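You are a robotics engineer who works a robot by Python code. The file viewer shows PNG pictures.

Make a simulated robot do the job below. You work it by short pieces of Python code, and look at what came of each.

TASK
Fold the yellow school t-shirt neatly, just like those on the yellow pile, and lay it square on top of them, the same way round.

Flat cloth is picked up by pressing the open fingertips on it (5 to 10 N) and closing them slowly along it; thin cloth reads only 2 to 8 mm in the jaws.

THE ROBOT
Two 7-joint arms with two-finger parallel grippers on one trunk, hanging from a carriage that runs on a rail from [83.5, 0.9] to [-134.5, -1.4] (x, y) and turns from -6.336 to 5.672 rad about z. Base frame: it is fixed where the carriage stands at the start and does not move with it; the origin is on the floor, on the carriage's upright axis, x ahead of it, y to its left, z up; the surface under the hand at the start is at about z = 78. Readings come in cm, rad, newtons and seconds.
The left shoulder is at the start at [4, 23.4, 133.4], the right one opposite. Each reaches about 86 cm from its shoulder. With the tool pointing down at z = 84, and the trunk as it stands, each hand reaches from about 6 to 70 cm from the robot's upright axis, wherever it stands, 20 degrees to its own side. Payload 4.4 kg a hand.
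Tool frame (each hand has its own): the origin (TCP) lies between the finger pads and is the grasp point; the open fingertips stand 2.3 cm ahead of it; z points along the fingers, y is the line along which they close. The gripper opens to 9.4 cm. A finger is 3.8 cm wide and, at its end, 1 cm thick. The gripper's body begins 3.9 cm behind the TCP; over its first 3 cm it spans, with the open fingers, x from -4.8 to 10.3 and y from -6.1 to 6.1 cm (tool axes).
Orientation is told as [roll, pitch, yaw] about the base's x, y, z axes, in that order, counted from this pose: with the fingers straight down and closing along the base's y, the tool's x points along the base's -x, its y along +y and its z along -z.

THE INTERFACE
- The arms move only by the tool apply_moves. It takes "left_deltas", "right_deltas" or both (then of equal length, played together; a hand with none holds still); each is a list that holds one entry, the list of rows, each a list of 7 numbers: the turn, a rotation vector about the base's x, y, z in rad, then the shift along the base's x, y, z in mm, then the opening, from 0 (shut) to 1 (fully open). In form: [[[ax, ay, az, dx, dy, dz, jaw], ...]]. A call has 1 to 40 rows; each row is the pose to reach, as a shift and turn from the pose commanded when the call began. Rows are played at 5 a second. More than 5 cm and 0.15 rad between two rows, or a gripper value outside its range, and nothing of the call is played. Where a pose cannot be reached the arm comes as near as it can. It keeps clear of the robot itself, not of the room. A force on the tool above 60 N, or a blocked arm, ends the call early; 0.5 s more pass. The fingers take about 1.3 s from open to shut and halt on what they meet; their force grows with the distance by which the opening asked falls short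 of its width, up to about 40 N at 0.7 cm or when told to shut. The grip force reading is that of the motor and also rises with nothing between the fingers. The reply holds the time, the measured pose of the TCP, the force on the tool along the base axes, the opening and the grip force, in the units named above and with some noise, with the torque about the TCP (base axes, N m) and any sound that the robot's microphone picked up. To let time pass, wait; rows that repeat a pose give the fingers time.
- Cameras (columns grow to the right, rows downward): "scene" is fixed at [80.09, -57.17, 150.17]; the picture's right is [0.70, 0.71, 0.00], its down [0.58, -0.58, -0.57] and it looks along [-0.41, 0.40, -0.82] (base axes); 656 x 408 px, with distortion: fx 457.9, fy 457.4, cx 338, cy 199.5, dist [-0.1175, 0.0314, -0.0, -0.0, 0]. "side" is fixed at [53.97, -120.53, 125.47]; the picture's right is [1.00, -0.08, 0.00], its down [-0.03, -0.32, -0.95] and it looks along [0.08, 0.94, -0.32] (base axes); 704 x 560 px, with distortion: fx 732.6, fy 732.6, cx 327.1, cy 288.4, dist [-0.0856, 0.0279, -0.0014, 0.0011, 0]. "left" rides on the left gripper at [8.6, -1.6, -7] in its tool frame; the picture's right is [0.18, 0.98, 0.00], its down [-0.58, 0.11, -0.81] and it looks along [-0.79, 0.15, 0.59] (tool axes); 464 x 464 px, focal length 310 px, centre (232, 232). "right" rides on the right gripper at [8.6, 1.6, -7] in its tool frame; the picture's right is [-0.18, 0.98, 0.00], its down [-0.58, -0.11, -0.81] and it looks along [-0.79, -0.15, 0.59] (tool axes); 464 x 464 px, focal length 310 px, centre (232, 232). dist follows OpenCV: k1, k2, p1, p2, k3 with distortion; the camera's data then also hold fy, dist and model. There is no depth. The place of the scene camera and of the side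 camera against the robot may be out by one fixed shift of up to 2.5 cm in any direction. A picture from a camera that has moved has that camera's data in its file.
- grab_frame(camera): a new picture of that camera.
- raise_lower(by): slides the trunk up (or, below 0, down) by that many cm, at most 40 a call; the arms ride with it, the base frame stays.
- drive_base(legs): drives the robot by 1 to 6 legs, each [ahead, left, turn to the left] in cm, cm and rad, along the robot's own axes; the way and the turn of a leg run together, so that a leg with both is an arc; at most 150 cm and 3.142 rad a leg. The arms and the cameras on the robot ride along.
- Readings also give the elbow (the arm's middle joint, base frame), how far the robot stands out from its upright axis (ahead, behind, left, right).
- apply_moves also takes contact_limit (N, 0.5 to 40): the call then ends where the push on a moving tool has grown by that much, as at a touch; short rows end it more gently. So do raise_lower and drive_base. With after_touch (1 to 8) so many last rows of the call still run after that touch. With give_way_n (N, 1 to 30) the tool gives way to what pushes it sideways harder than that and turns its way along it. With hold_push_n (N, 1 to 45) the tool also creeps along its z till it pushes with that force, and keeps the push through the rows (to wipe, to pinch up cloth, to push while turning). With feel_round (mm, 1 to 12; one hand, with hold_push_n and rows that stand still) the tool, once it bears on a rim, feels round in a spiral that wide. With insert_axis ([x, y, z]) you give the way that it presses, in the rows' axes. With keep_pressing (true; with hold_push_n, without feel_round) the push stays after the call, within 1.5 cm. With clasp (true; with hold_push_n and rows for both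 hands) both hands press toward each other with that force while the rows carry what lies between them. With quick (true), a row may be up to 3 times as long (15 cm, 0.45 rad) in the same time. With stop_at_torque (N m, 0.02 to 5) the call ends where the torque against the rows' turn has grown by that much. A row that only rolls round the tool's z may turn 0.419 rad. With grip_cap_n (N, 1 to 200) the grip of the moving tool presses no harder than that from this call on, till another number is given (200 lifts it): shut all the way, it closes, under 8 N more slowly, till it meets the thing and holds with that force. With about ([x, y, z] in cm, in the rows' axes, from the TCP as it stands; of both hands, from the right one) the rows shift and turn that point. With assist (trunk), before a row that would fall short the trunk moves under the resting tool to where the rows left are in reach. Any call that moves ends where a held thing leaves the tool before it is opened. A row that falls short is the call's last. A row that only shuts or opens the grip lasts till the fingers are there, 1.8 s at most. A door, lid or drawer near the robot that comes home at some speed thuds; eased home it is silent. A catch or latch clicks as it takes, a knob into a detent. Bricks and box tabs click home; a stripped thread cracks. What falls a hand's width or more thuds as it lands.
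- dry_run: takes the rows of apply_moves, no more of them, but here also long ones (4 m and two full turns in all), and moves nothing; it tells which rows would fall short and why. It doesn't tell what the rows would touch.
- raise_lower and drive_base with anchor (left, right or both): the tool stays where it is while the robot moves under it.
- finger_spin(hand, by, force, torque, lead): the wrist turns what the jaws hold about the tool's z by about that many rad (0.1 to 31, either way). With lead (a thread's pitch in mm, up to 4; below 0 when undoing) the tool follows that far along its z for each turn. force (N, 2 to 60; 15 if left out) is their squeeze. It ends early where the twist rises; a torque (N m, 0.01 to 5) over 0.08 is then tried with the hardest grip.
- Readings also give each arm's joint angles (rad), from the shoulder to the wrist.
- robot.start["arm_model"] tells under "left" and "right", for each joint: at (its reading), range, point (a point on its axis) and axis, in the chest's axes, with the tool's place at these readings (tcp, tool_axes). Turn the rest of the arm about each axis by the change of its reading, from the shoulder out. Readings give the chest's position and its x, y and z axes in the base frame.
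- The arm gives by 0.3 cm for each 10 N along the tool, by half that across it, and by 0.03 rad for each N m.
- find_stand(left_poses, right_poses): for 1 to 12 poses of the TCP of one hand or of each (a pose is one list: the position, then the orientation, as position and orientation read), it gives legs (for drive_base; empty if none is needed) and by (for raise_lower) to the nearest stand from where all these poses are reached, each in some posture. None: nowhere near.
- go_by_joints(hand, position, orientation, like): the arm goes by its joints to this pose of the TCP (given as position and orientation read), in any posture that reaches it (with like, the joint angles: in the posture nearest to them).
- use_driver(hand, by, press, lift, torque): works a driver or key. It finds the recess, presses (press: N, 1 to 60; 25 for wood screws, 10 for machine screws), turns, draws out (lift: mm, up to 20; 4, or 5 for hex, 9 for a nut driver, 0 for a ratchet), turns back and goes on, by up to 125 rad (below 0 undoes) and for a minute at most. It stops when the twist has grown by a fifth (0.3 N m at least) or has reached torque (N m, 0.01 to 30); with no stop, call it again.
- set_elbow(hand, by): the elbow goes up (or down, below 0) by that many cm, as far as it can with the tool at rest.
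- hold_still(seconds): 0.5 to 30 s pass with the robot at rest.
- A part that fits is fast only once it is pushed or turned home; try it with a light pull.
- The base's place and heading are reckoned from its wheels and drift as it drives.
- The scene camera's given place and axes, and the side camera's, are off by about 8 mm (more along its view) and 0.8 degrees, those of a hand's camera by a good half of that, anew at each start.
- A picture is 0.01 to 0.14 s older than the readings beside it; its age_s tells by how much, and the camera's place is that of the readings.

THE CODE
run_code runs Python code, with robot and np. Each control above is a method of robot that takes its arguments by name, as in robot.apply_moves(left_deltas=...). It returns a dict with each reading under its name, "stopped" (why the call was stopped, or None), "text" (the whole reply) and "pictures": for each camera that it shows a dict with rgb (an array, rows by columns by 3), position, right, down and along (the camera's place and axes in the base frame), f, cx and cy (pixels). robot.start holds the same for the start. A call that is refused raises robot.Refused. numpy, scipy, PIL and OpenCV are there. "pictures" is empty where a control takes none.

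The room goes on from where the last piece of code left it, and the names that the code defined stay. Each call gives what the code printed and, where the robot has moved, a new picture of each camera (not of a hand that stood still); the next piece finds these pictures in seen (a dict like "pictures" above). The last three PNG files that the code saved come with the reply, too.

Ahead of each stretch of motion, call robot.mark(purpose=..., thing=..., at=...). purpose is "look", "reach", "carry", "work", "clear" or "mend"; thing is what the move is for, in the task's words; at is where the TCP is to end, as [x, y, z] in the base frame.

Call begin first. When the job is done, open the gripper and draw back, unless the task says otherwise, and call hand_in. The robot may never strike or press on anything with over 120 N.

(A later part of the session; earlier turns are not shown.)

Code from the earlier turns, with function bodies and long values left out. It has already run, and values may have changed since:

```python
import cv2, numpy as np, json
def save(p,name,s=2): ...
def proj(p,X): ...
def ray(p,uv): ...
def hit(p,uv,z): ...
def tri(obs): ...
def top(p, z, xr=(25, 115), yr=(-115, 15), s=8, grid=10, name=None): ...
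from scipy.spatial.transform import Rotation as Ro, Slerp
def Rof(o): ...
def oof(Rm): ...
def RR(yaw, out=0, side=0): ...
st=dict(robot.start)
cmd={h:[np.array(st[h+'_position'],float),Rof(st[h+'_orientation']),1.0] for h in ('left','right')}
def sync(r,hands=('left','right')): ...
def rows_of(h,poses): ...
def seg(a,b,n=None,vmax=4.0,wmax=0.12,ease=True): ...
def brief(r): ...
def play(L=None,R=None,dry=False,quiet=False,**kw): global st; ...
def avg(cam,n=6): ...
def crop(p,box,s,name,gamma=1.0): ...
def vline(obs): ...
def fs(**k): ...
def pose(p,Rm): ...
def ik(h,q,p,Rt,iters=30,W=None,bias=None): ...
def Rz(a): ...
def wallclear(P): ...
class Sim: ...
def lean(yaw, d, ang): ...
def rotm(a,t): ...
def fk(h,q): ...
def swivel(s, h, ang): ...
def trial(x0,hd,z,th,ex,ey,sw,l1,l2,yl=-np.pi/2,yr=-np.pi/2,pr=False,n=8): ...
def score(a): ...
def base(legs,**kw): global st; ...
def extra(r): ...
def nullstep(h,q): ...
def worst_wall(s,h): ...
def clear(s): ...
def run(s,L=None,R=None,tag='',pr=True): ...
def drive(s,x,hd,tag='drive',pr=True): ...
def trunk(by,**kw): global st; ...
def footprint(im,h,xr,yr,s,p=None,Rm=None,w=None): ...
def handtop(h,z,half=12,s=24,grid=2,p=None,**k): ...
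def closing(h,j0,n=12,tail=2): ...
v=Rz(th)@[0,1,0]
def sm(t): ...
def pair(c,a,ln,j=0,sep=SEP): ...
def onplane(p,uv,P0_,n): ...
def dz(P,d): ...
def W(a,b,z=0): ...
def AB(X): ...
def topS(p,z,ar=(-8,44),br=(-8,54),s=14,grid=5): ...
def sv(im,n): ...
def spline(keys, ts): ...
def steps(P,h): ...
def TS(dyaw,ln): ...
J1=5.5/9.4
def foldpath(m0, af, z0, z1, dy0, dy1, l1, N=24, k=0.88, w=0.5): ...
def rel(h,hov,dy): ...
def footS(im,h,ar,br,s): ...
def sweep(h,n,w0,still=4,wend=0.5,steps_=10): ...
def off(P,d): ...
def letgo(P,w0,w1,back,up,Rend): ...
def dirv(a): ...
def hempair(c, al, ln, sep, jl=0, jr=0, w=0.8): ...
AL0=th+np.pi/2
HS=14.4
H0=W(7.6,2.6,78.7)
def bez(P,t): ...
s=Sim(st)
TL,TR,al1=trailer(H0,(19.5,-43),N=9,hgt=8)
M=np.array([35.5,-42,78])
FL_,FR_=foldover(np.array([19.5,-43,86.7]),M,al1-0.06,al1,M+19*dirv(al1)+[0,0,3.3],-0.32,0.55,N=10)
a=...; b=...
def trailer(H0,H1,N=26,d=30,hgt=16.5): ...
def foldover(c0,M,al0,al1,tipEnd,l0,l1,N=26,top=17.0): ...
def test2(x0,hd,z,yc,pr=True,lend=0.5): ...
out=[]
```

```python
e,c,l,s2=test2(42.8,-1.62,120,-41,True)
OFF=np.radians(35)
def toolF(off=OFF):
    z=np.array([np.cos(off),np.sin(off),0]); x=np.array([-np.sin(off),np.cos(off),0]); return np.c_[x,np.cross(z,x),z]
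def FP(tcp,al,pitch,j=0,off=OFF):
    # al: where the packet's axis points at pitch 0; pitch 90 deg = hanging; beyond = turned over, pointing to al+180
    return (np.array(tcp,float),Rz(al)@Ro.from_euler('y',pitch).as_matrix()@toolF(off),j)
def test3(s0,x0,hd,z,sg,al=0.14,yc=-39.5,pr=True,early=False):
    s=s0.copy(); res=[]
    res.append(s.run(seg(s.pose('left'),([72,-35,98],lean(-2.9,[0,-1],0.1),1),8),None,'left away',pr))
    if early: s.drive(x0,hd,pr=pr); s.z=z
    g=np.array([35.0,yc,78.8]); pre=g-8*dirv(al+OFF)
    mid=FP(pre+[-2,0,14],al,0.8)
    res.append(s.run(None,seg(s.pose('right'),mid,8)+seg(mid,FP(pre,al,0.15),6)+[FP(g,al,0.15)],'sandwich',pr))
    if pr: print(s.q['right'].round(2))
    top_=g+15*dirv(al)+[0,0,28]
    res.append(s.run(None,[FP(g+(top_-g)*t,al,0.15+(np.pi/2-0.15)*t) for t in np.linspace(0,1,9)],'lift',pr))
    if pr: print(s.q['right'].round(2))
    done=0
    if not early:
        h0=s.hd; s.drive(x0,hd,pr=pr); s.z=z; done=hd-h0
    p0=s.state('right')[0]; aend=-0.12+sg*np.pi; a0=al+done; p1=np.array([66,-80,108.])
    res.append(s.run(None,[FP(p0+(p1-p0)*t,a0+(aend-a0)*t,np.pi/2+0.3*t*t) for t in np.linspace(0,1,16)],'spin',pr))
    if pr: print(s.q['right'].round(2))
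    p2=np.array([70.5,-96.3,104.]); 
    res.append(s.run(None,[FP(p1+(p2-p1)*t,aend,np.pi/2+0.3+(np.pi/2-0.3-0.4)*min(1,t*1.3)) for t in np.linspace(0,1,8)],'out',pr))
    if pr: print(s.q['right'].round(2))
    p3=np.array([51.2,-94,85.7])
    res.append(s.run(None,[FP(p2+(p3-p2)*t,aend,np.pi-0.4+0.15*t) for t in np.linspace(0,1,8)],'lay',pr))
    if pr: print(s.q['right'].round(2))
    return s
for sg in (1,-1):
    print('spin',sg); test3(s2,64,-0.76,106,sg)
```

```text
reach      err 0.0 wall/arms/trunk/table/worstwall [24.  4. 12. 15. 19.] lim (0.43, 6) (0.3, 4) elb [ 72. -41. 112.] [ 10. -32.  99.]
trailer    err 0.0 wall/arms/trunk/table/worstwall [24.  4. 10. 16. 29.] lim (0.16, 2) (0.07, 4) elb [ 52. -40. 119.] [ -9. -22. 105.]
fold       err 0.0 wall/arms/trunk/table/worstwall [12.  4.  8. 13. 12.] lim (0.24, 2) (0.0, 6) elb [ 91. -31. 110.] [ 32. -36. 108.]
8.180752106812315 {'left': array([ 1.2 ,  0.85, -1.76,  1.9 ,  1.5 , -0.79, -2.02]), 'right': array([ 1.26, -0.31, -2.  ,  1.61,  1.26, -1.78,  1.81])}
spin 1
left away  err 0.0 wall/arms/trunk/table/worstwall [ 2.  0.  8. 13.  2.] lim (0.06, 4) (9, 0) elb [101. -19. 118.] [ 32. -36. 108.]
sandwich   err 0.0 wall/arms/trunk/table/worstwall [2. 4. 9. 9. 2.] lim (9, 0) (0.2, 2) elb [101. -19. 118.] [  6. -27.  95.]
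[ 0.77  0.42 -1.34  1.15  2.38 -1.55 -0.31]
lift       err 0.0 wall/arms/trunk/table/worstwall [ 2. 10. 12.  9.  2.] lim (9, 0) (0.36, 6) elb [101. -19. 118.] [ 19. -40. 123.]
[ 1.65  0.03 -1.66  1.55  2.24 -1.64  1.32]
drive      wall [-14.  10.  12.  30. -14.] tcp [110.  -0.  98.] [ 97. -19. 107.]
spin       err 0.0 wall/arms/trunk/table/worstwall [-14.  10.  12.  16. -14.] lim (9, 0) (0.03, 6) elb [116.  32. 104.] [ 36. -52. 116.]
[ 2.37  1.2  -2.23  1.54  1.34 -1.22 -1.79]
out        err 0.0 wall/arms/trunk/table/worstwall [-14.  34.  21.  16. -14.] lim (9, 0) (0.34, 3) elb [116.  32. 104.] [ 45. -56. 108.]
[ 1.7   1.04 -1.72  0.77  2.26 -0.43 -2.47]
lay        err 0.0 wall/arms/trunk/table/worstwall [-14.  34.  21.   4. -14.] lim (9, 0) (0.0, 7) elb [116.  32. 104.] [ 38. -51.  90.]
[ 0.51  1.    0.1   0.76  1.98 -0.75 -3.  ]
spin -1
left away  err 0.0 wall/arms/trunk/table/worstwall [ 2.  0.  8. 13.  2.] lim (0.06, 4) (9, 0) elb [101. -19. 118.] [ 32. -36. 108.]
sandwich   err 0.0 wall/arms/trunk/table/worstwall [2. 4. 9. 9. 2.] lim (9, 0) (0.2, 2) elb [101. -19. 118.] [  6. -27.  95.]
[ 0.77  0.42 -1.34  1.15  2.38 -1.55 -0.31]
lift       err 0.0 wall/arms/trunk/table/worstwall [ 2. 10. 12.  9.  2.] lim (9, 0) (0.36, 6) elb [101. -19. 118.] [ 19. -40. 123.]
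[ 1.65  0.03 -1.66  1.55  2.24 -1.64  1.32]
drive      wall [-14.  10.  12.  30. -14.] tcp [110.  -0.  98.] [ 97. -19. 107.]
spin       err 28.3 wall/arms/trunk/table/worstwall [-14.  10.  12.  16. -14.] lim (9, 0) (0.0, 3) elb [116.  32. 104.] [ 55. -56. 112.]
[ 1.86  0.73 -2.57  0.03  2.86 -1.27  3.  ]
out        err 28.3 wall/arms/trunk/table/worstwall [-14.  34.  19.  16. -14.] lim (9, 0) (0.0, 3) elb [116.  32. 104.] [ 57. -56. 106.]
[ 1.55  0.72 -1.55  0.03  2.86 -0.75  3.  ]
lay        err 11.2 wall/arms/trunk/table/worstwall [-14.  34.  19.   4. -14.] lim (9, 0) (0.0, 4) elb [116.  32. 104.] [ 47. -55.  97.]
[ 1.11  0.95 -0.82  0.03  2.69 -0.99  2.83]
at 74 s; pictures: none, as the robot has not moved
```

```python
def test3(s0,x0,hd,z,al=0.14,yc=-39.5,pr=True,zs=None):
    s=s0.copy(); res=[]
    res.append(s.run(seg(s.pose('left'),([52,-60,98],lean(-2.9,[0,-1],0.1),1),8),seg(s.pose('right'),([-8,-30,98],lean(-1.2,[1,0],0.5),1),10),'away',pr))
    s.drive(x0,hd,pr=pr); s.z=z if zs is None else zs
    g=np.array([35.0,yc,78.8]); pre=g-8*dirv(al+OFF)
    mid=FP(pre+[-2,0,14],al,0.8)
    res.append(s.run(None,seg(s.pose('right'),mid,8)+seg(mid,FP(pre,al,0.15),6)+[FP(g,al,0.15)],'sandwich',pr))
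    if pr: print(s.q['right'].round(2))
    top_=g+15*dirv(al)+[0,-8,28]
    res.append(s.run(None,[FP(g+(top_-g)*t,al,0.15+(np.pi/2-0.15)*t) for t in np.linspace(0,1,9)],'lift',pr))
    if pr: print(s.q['right'].round(2))
    s.z=z
    p0=s.state('right')[0]; aend=-0.12+np.pi; a0=al; p1=np.array([66,-80,108.])
    res.append(s.run(None,[FP(p0+(p1-p0)*t,a0+(aend-a0)*t,np.pi/2+0.3*t*t) for t in np.linspace(0,1,16)],'spin',pr))
    if pr: print(s.q['right'].round(2))
    p2=np.array([70.5,-96.3,104.]); 
    res.append(s.run(None,[FP(p1+(p2-p1)*t,aend,np.pi/2+0.3+(np.pi/2-0.3-0.4)*min(1,t*1.3)) for t in np.linspace(0,1,8)],'out',pr))
    if pr: print(s.q['right'].round(2))
    p3=np.array([51.2,-94,85.7])
    res.append(s.run(None,[FP(p2+(p3-p2)*t,aend,np.pi-0.4+0.15*t) for t in np.linspace(0,1,8)],'lay',pr))
    if pr: print(s.q['right'].round(2))
    return s
test3(s2,62,-0.76,108); print(); test3(s2,58,-0.76,110);
```

```text
away       err 0.0 wall/arms/trunk/table/worstwall [12.  6.  9. 14. 12.] lim (0.59, 6) (0.02, 4) elb [ 79. -40. 118.] [-18.   2. 118.]
drive      wall [-14.  34.  17.  28. -13.] tcp [114. -32.  98.] [ 52. -58.  98.]
sandwich   err 0.0 wall/arms/trunk/table/worstwall [-14.  34.  17.   9. -13.] lim (9, 0) (0.11, 6) elb [116.   2. 106.] [ 13. -28. 102.]
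[ 1.73  2.2  -2.45  1.79  2.61 -1.64 -0.63]
lift       err 0.0 wall/arms/trunk/table/worstwall [-14.  34.  17.   9. -13.] lim (9, 0) (0.03, 6) elb [116.   2. 106.] [ 21. -44. 112.]
[ 1.14  1.73 -0.8   2.2   2.46 -1.98  1.4 ]
spin       err 0.0 wall/arms/trunk/table/worstwall [-14.  34.  17.  18. -13.] lim (9, 0) (0.0, 6) elb [116.   2. 106.] [ 37. -51. 124.]
[-0.58  2.11  0.49  1.54  1.49 -0.98 -1.7 ]
out        err 2.8 wall/arms/trunk/table/worstwall [-14.  34.  17.  18. -13.] lim (9, 0) (0.0, 1) elb [116.   2. 106.] [ 44. -56. 115.]
[-1.15  2.16  0.76  0.9   2.86 -0.23 -2.69]
lay        err 14.4 wall/arms/trunk/table/worstwall [-14.  34.  17.  13. -13.] lim (9, 0) (0.0, 1) elb [116.   2. 106.] [ 27. -50. 108.]
[-1.15  1.64  0.79  1.28  2.86 -0.17 -3.  ]

away       err 0.0 wall/arms/trunk/table/worstwall [12.  6.  9. 14. 12.] lim (0.59, 6) (0.02, 4) elb [ 79. -40. 118.] [-18.   2. 118.]
drive      wall [-10.  34.  17.  28.  -9.] tcp [110. -32.  98.] [ 48. -58.  98.]
sandwich   err 0.0 wall/arms/trunk/table/worstwall [-10.  34.  17.   9.  -9.] lim (9, 0) (0.01, 3) elb [112.   2. 108.] [ 10. -28. 100.]
[ 1.94  2.25 -2.55  1.82  2.52 -1.6  -0.5 ]
lift       err 0.0 wall/arms/trunk/table/worstwall [-10.  34.  17.   9.  -9.] lim (9, 0) (0.02, 3) elb [112.   2. 108.] [ 20. -48. 111.]
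[ 1.59  1.59 -1.26  2.2   2.4  -1.93  1.51]
spin       err 0.0 wall/arms/trunk/table/worstwall [-10.  34.  17.  20.  -9.] lim (9, 0) (0.0, 6) elb [112.   2. 108.] [ 35. -54. 121.]
[ 2.22  1.08 -2.21  1.51  1.32 -1.13 -1.66]
out        err 0.0 wall/arms/trunk/table/worstwall [-10.  34.  17.  20.  -9.] lim (9, 0) (0.36, 3) elb [112.   2. 108.] [ 44. -57. 110.]
[ 1.55  0.91 -1.55  0.68  2.15 -0.38 -2.43]
lay        err 0.6 wall/arms/trunk/table/worstwall [-10.  34.  17.   4.  -9.] lim (9, 0) (0.0, 7) elb [112.   2. 108.] [ 38. -50.  90.]
[ 0.59  0.79  0.29  0.73  1.65 -0.78 -3.  ]
at 74 s; pictures: none, as the robot has not moved
```

```python
a,b=hempair(H0+[0,0,3.0],AL0,-0.12,HS,J1,J1,5.5)
robot.mark(purpose="reach",thing="hem of the yellow t-shirt",at=[float(x) for x in a[0]])
jl,jr=cmd['left'][2],cmd['right'][2]
r=base([[0,0,-1.62-st['robot x, y, heading'][2]]]); extra(r)
r=trunk(7)
a1=(a[0]+[1,0,6],a[1],J1); b1=(b[0]+[-3,2,6],b[1],J1)
Lp=spline([tuple(cmd['left']),a1,a],[0,17,21]); Rp=spline([tuple(cmd['right']),tuple(cmd['right']),b1,b],[0,1,17,21])
print(steps(Lp,'left'),steps(Rp,'right'))
s=Sim(st); s.run(Lp,Rp,'reach'); d=play(Lp,Rp,dry=True)
```

```text
t 76.4 stopped None
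left [35.59, -32.54, 93.61] [0.297, -0.002, -2.52] F [0.3, 1.3, -0.8] w 4.51 g 0.0 elb [62.1, -41.59, 116.0]
right [5.43, -41.5, 92.63] [0.297, 0.003, -3.068] F [-1.0, -0.3, 1.8] w 4.59 g 0.0 elb [-15.2, -12.1, 101.1]
[43.04, 0.2, -1.606] [48.0, 9.0, 30.0, 66.0] [42.85, 0.43, 112.66]
  ! stops so far: 1
t 77.8 stopped None
left [35.55, -32.46, 100.56] [0.295, -0.002, -2.52] F [0.3, 0.4, -0.5] w 4.51 g 0.0 elb [62.1, -41.6, 122.9]
right [5.39, -41.43, 99.59] [0.297, 0.003, -3.068] F [-0.4, -2.2, 0.7] w 4.59 g 0.0 elb [-15.3, -12.1, 108.0]
[42.83, 0.48, 119.57]
  ! stops so far: 1
(np.float64(3.5), np.float64(0.145)) (np.float64(2.9), np.float64(0.219))
reach      err 0.0 wall/arms/trunk/table/worstwall [24.  4. 12. 15. 21.] lim (0.44, 6) (0.29, 4) elb [ 73. -41. 111.] [ 10. -33.  99.]
every row is in reach
at 78 s; pictures: scene, right, left, side
```

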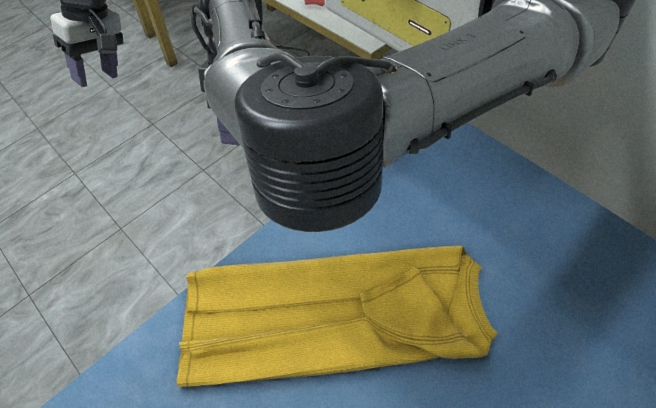

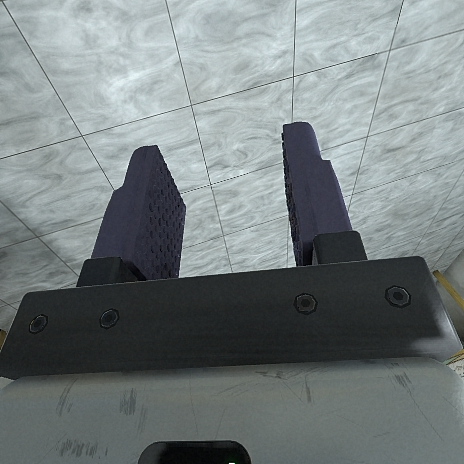

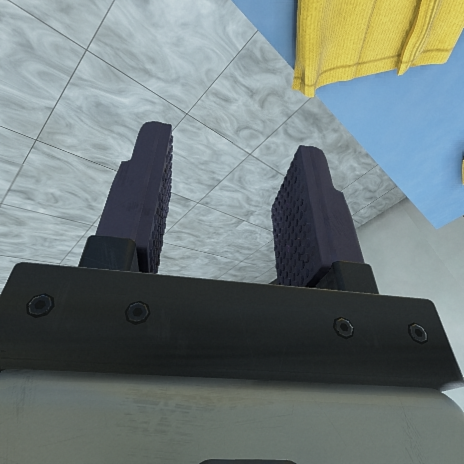

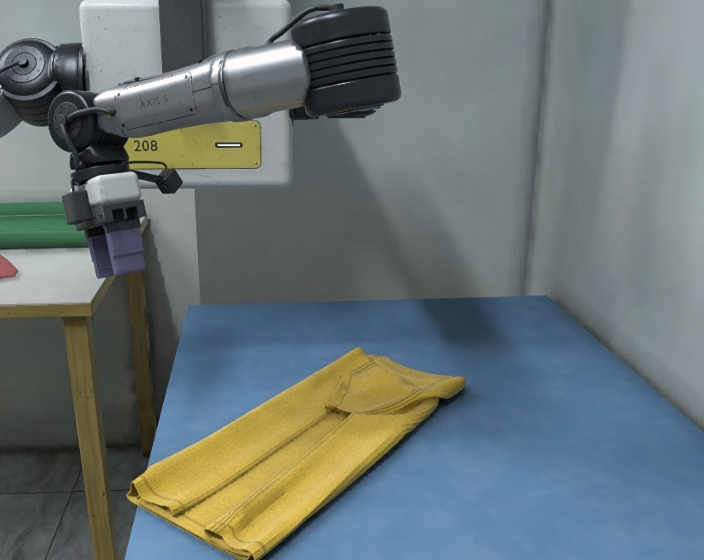

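```python
def blend(h,goal,N,lift=0,delay=0.0,rend=0.85):
    p0,Ra,j0=cmd[h]; p1,Rb,j1=goal; rv=Ro.from_matrix(Rb@Ra.T).as_rotvec(); out=[]
    for i in range(1,N+1):
        t=i/N; x=np.clip((t-delay)/(0.9-delay),0,1); w=0.3*x+0.7*sm(x); y=min(1,t/rend); wr=0.7*y+0.3*sm(y)
        p=p0+(p1-p0)*w; p[2]=p0[2]+(p1[2]-p0[2])*sm(t**1.4)+lift*np.sin(np.pi*t)
        out.append((p,Ro.from_rotvec(rv*wr).as_matrix()@Ra,j0+(j1-j0)*w))
    return out
Lp=blend('left',a,23,rend=0.8); Rp=blend('right',b,23,rend=0.9)
print(steps(Lp,'left'),steps(Rp,'right'))
s=Sim(st); s.run(Lp,Rp,'reach'); d=play(Lp,Rp,dry=True)
if 'every row' in d['text']:
    r=play(Lp,Rp); extra(r); sync(r)
    A_=footS(topS(robot.grab_frame(camera='left')['pictures']['left'],78.8,(-6,22),(-8,14),24,2),'left',(-6,22),(-8,14),24)
    B_=footS(topS(robot.grab_frame(camera='right')['pictures']['right'],78.8,(-6,22),(-8,14),24,2),'right',(-6,22),(-8,14),24)
    sv(np.hstack([A_,B_]),'z1.png')
```

```text
(np.float64(2.3), np.float64(0.087)) (np.float64(2.5), np.float64(0.13))
reach      err 0.0 wall/arms/trunk/table/worstwall [24.  4. 12. 15. 18.] lim (0.4, 6) (0.29, 4) elb [ 73. -41. 111.] [ 10. -33.  99.]
every row is in reach
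t 82.7 stopped None
left [51.31, -60.1, 83.63] [-0.119, -0.12, 2.456] F [-0.4, 1.1, -1.4] w 5.42 g 0.1 elb [72.6, -40.3, 110.7]
right [39.84, -50.44, 83.66] [0.119, -0.119, -0.712] F [0.0, -0.2, 4.4] w 5.49 g 0.1 elb [9.8, -32.7, 99.0]
  ! stops so far: 1
at 83 s; pictures: scene, right, left, side, z1.png
```

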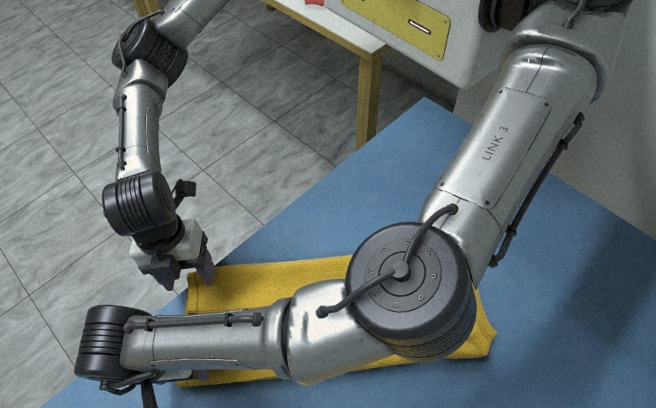

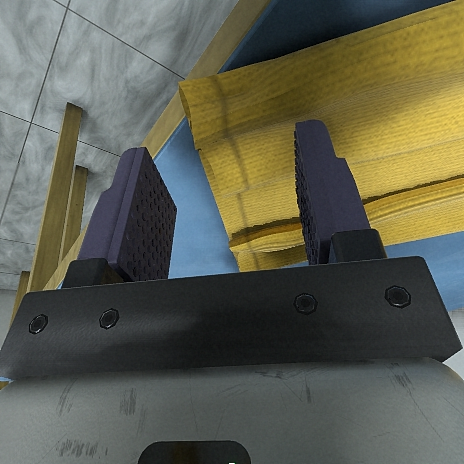

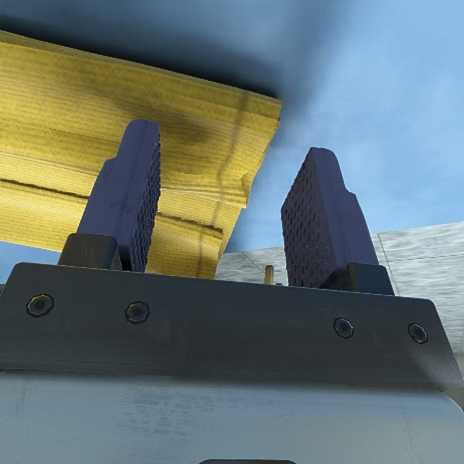

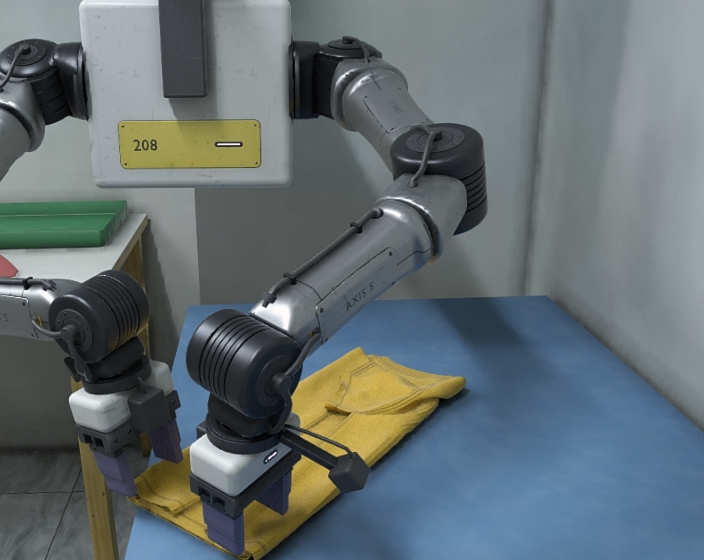

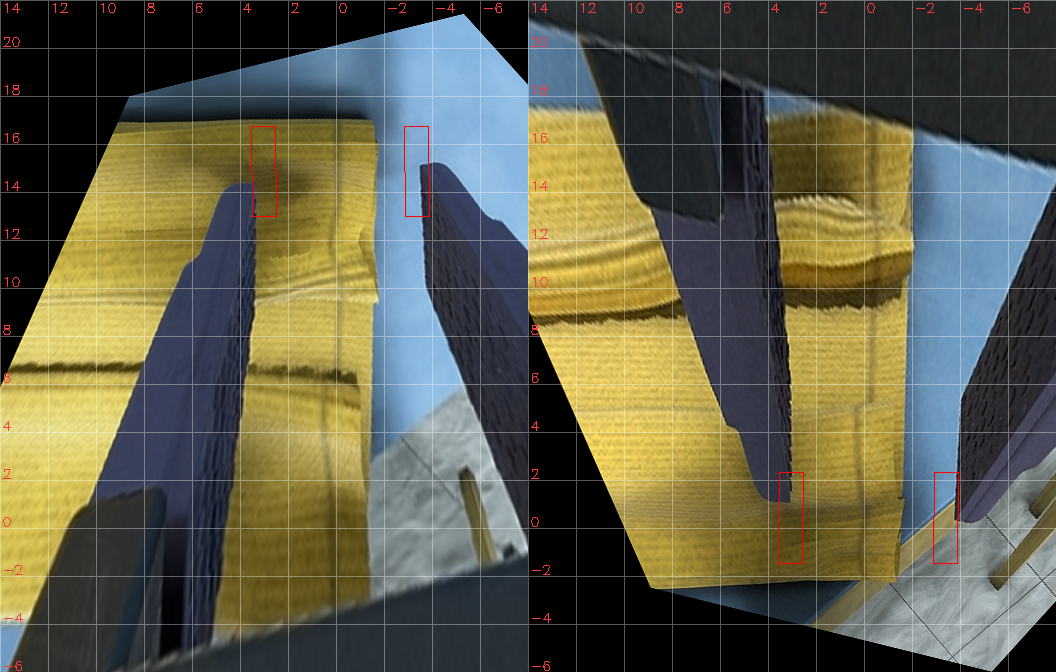

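```python
a,b=hempair(W(7.6,2.6,79.25),AL0,-0.09,HS,J1,J1,5.5)
r=play(seg(cmd['left'],a,4),seg(cmd['right'],b,4)); extra(r)
def nout(h):
    y=cmd[h][1][:,1]; return -y*np.sign(y@v)
robot.mark(purpose="work",thing="hem of the yellow t-shirt",at=[float(x) for x in a[0]])
r=play(sweep('left',nout('left'),5.5,still=6,wend=0.9),sweep('right',nout('right'),5.5,still=6,wend=0.9),hold_push_n=7); extra(r)
```

```text
t 84.0 stopped None
left [51.28, -60.0, 81.35] [-0.094, -0.124, 2.454] F [0.5, 0.5, -1.5] w 5.42 g 0.0 elb [72.4, -39.9, 109.3]
right [39.88, -50.4, 81.31] [0.096, -0.115, -0.712] F [-0.2, 1.2, 3.8] w 5.49 g 0.0 elb [10.3, -32.2, 98.2]
  ! stops so far: 1
t 88.0 stopped None
left [52.58, -58.31, 80.67] [-0.091, -0.119, 2.445] F [-1.1, 0.3, 6.2] w 0.46 g 40.3 elb [74.8, -39.4, 109.0]
right [41.39, -48.84, 80.86] [0.094, -0.119, -0.712] F [-1.6, -1.9, 6.2] w 0.73 g 19.4 elb [10.9, -31.8, 97.4]
  ! stops so far: 1
at 88 s; pictures: scene, right, left, side
```

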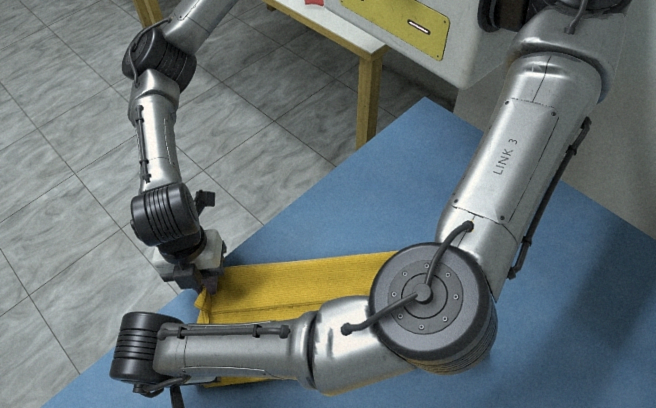

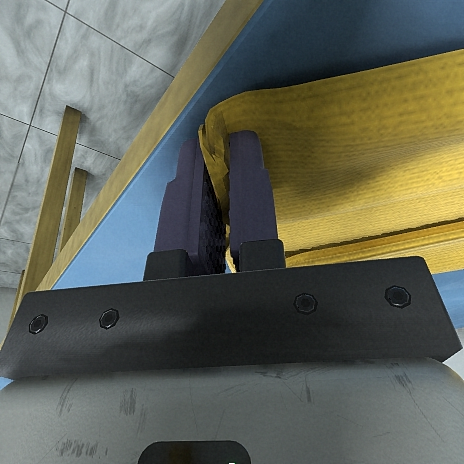

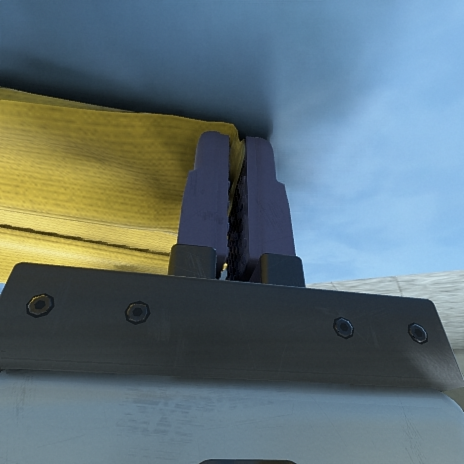

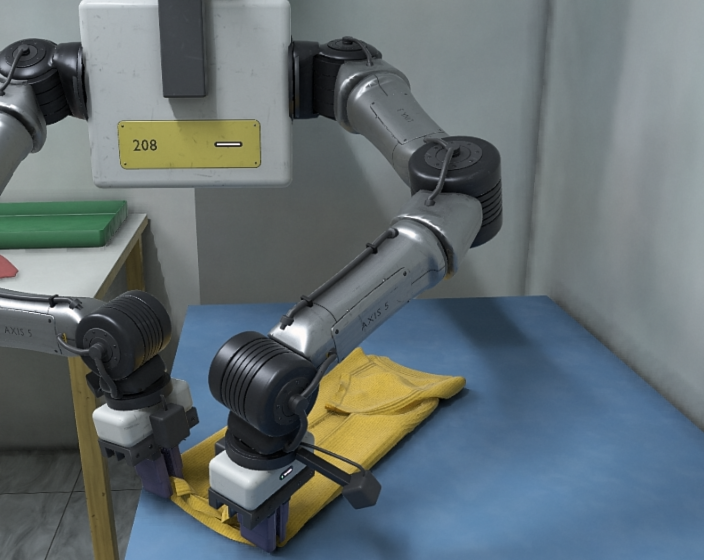

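```python
S5=avg('side',4); L5=avg('left',3); R5=avg('right',3)
crop(S5,(130,440,330,560),7,'z1.png',0.7)
crop(L5,(130,80,330,290),5,'z2.png',0.6); crop(R5,(130,70,330,290),5,'z3.png',0.6)
```

```text
at 88 s; pictures: z1.png, z2.png, z3.png
```

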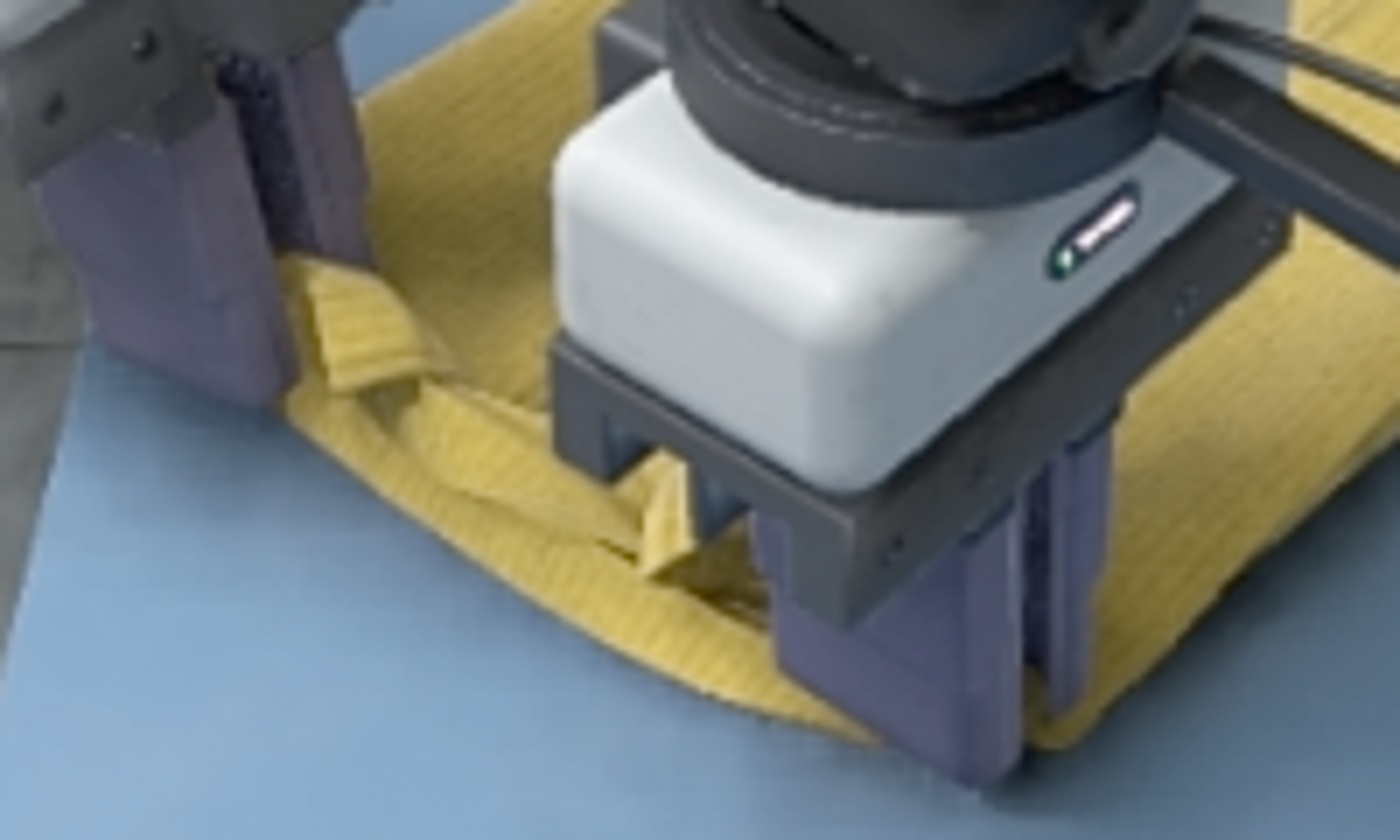

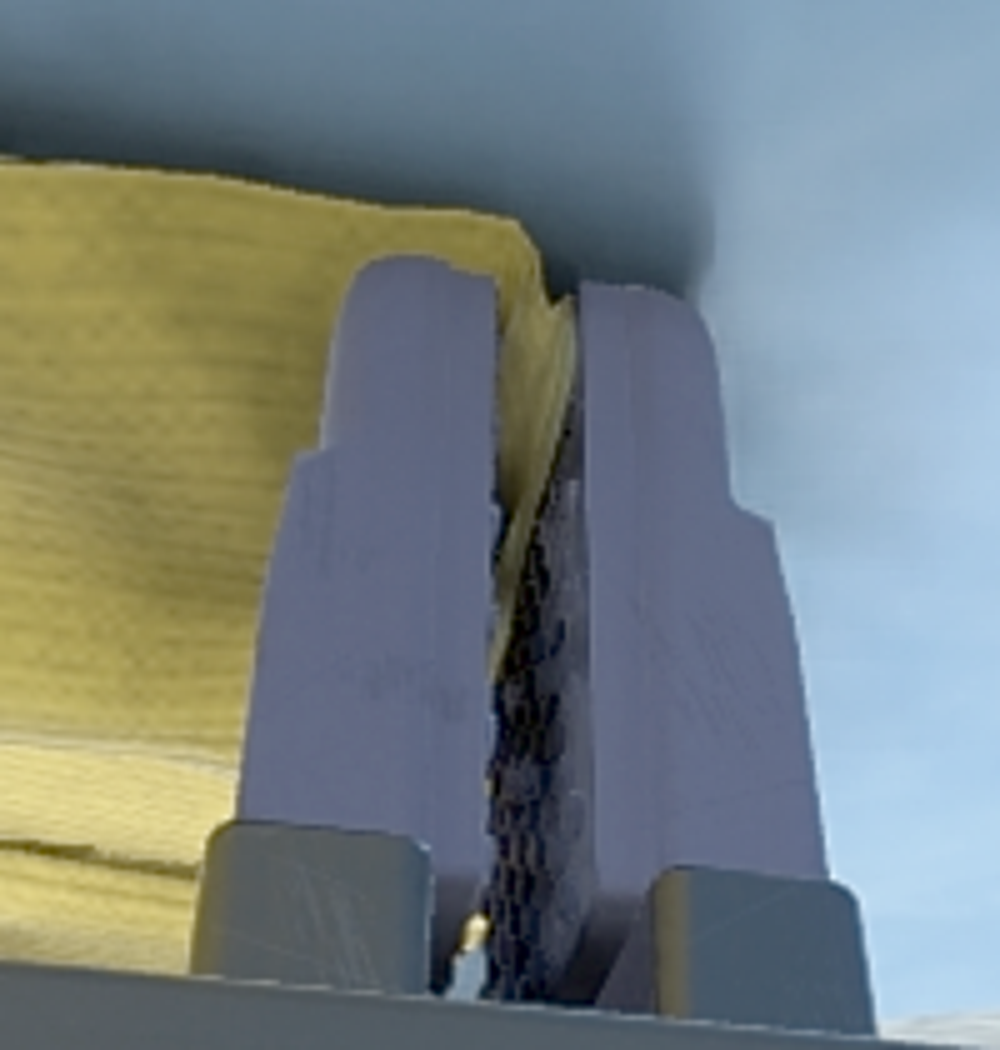

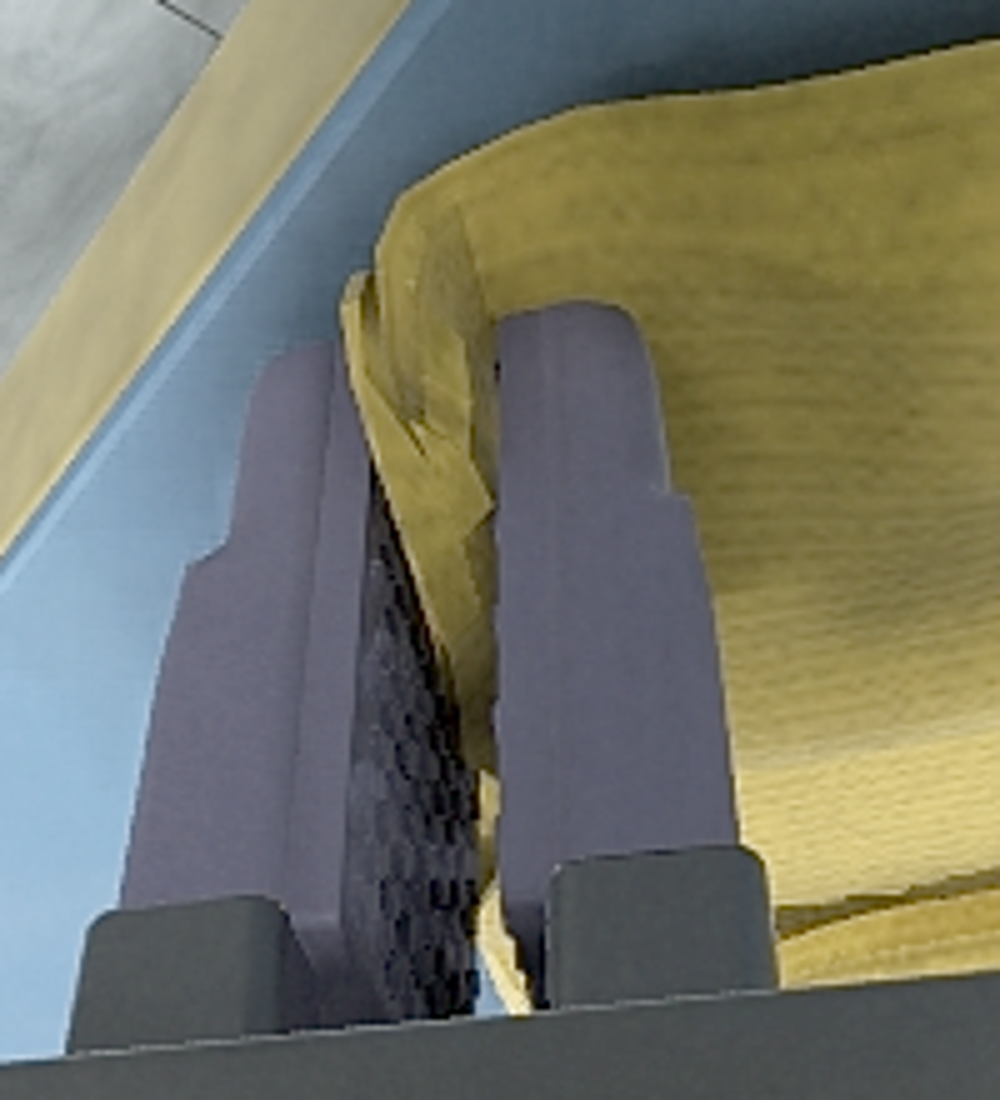

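```python
def innertip(h,f):
    p,Rm,_=cmd[h]; yy=Rm[:,1]*np.sign(Rm[:,1]@f); return p+Rm[:,2]*2.3+yy*st[h+'_width']/2
tl,tr=innertip('left',v),innertip('right',v); print(AB(tl),AB(tr),tl[2],tr[2])
H0=(tl+tr)/2; H0[2]+=0.25; HS=np.linalg.norm(tl-tr)+0.1
TL,TR,al1=trailer(H0,(24,-40.5),N=32); print(np.degrees(al1),steps(TL,'left'),steps(TR,'right'))
s=Sim(st); s.run(TL,TR,'trailer'); d=play(TL,TR,dry=True)
robot.mark(purpose="work",thing="yellow t-shirt",at=[float(x) for x in TL[-1][0]])
if 'every row' in d['text']:
    r=play(TL[:14],TR[:14]); extra(r)
```

```text
[14.70422933  2.18555889] [0.59055167 2.35869488] 78.41646852782821 78.62036525812456
6.648475277179628 (np.float64(1.4), np.float64(0.037)) (np.float64(1.3), np.float64(0.037))
trailer    err 0.0 wall/arms/trunk/table/worstwall [24.  4. 10. 13. 29.] lim (0.14, 2) (0.03, 4) elb [ 53. -39. 117.] [ -9. -22. 105.]
every row is in reach
t 91.5 stopped None
left [41.88, -57.73, 94.35] [-0.122, -0.117, 2.182] F [1.1, 1.2, -2.2] w 0.45 g 40.0 elb [67.6, -41.7, 115.8]
right [33.61, -45.47, 94.43] [0.12, -0.117, -1.002] F [0.7, -2.7, 0.9] w 0.69 g 17.8 elb [2.69, -31.1, 101.4]
  ! stops so far: 1
at 92 s; pictures: scene, right, left, side
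```

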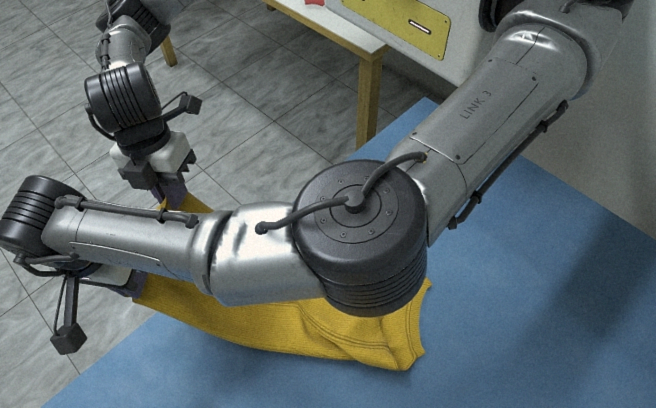

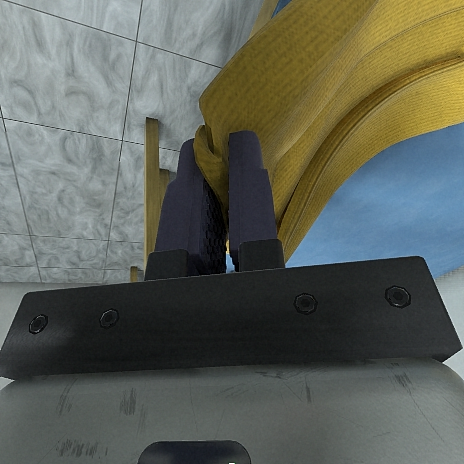

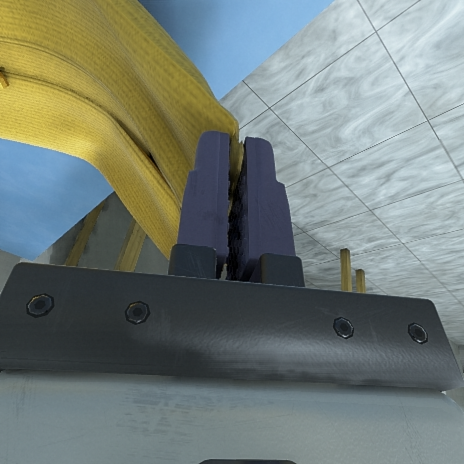

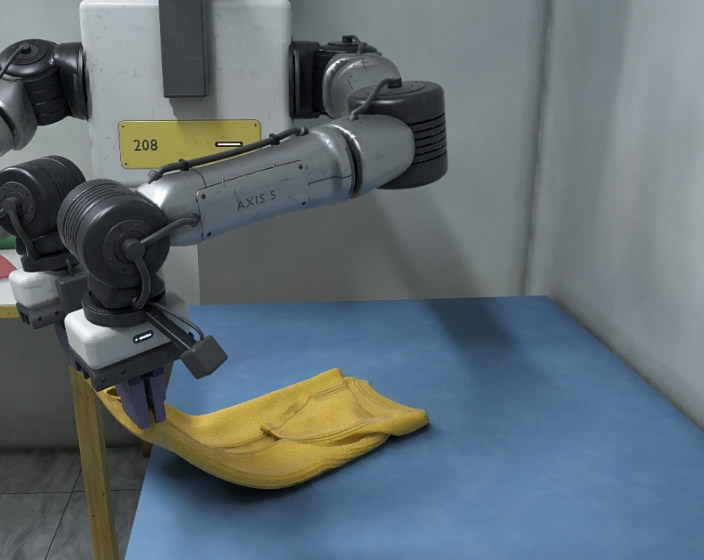

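```python
r=play(TL[14:],TR[14:]); extra(r)
S6=avg('side',4); C6=avg('scene',4)
sv(np.hstack([top(S6,78.6,(20,75),(-62,-18),s=14,grid=5),top(C6,78.6,(20,75),(-62,-18),s=14,grid=5)]),'z1.png')
```

```text
t 95.7 stopped None
left [23.71, -47.58, 97.06] [-0.122, -0.12, 1.632] F [1.0, 2.0, -0.8] w 0.45 g 39.8 elb [52.7, -39.4, 116.9]
right [23.16, -32.96, 97.2] [0.119, -0.119, -1.548] F [0.3, -1.4, 1.4] w 0.68 g 17.6 elb [-8.8, -22.1, 103.9]
  ! stops so far: 1
at 96 s; pictures: scene, right, left, side, z1.png
```

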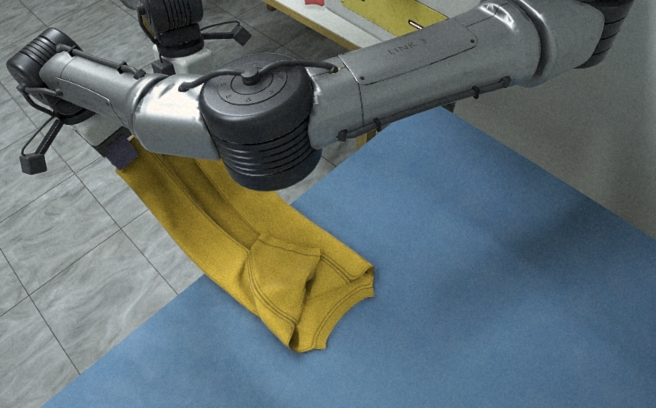

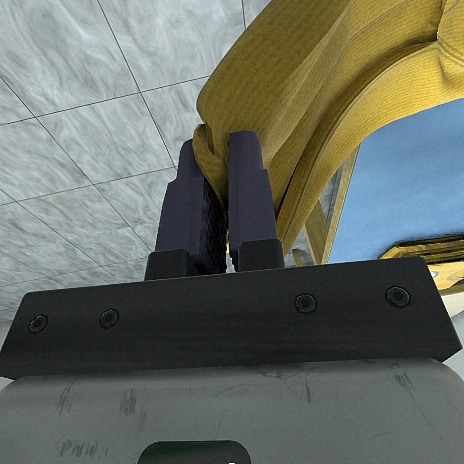

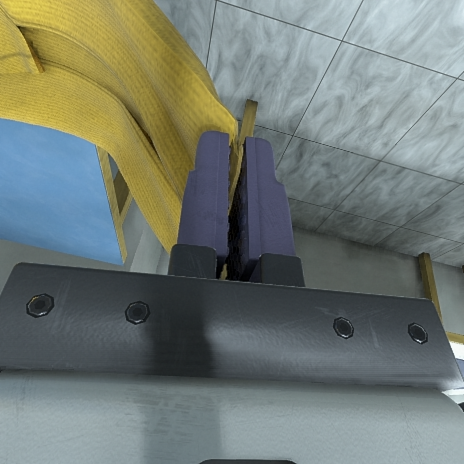

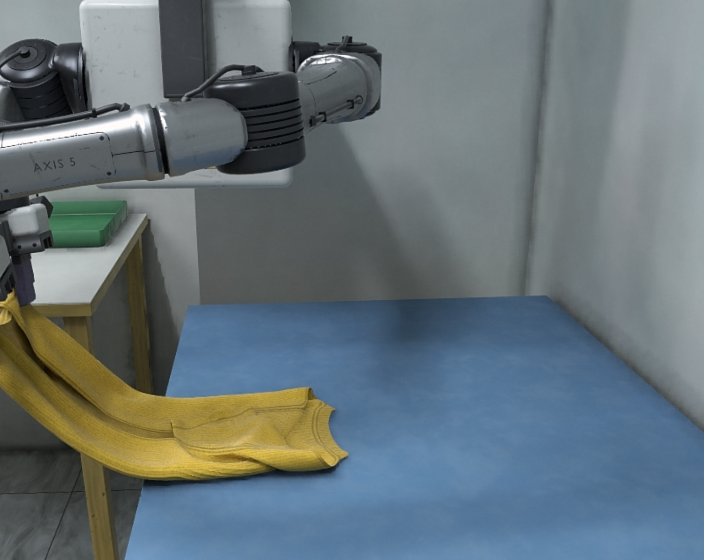

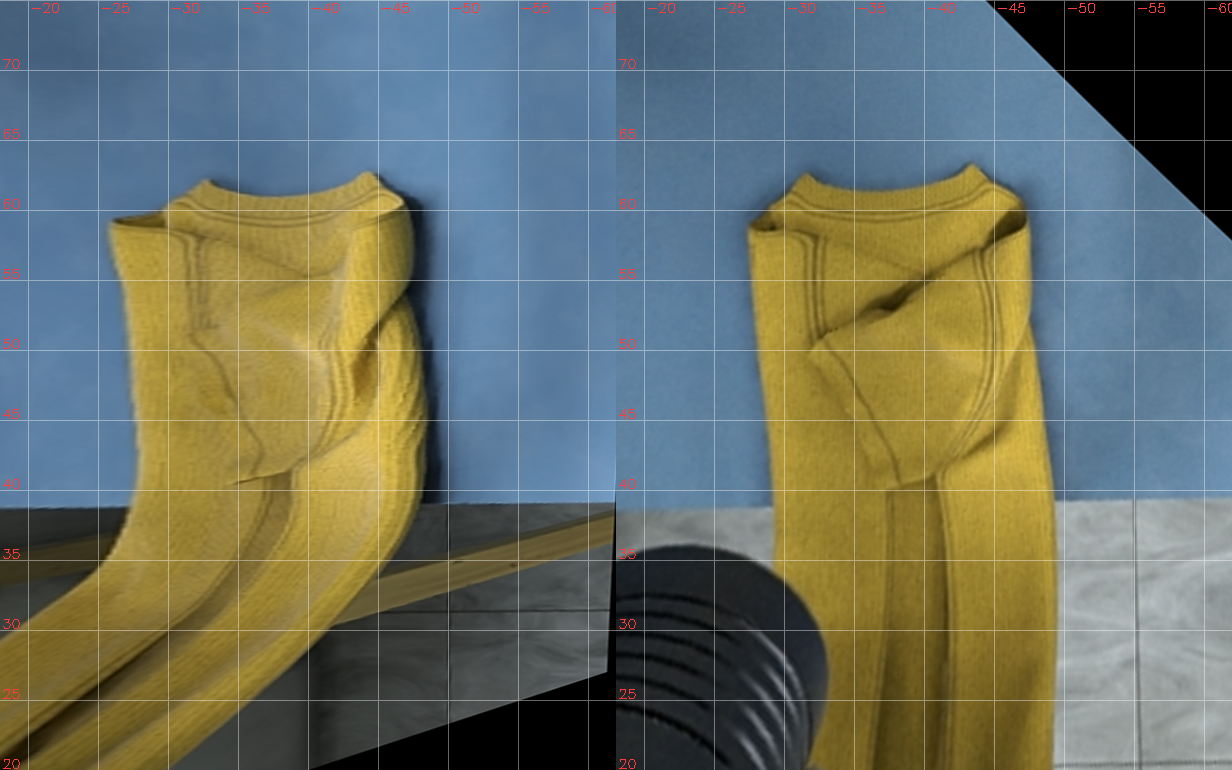

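```python
hd=st['robot x, y, heading'][2]; aa=0.0107-hd
r=base([[-3.6*np.cos(aa),-3.6*np.sin(aa),0]]); extra(r)
C7=avg('scene',3); S7=avg('side',3)
sv(np.hstack([top(S7,78.6,(25,70),(-58,-20),s=16,grid=5),top(C7,78.6,(25,70),(-58,-20),s=16,grid=5)]),'z1.png')
f=dirv(0.02); tl,tr=innertip('left',f),innertip('right',f); print(tl,tr)
```

```text
t 97.3 stopped None
left [20.19, -47.66, 97.1] [-0.122, -0.12, 1.627] F [0.5, 0.9, -2.2] w 0.45 g 39.8 elb [49.1, -39.4, 116.9]
right [19.61, -32.97, 97.21] [0.119, -0.119, -1.548] F [-0.5, -1.6, -0.8] w 0.68 g 17.0 elb [-12.4, -22.1, 103.9]
[39.37, 0.64, -1.605] [61.0, 9.0, 30.0, 59.0] [39.25, 0.41, 119.6]
  ! stops so far: 1
[ 20.67726969 -47.36214416  94.86069762] [ 20.22656214 -33.22234277  94.98249596]
at 98 s; pictures: scene, right, left, side, z1.png
```

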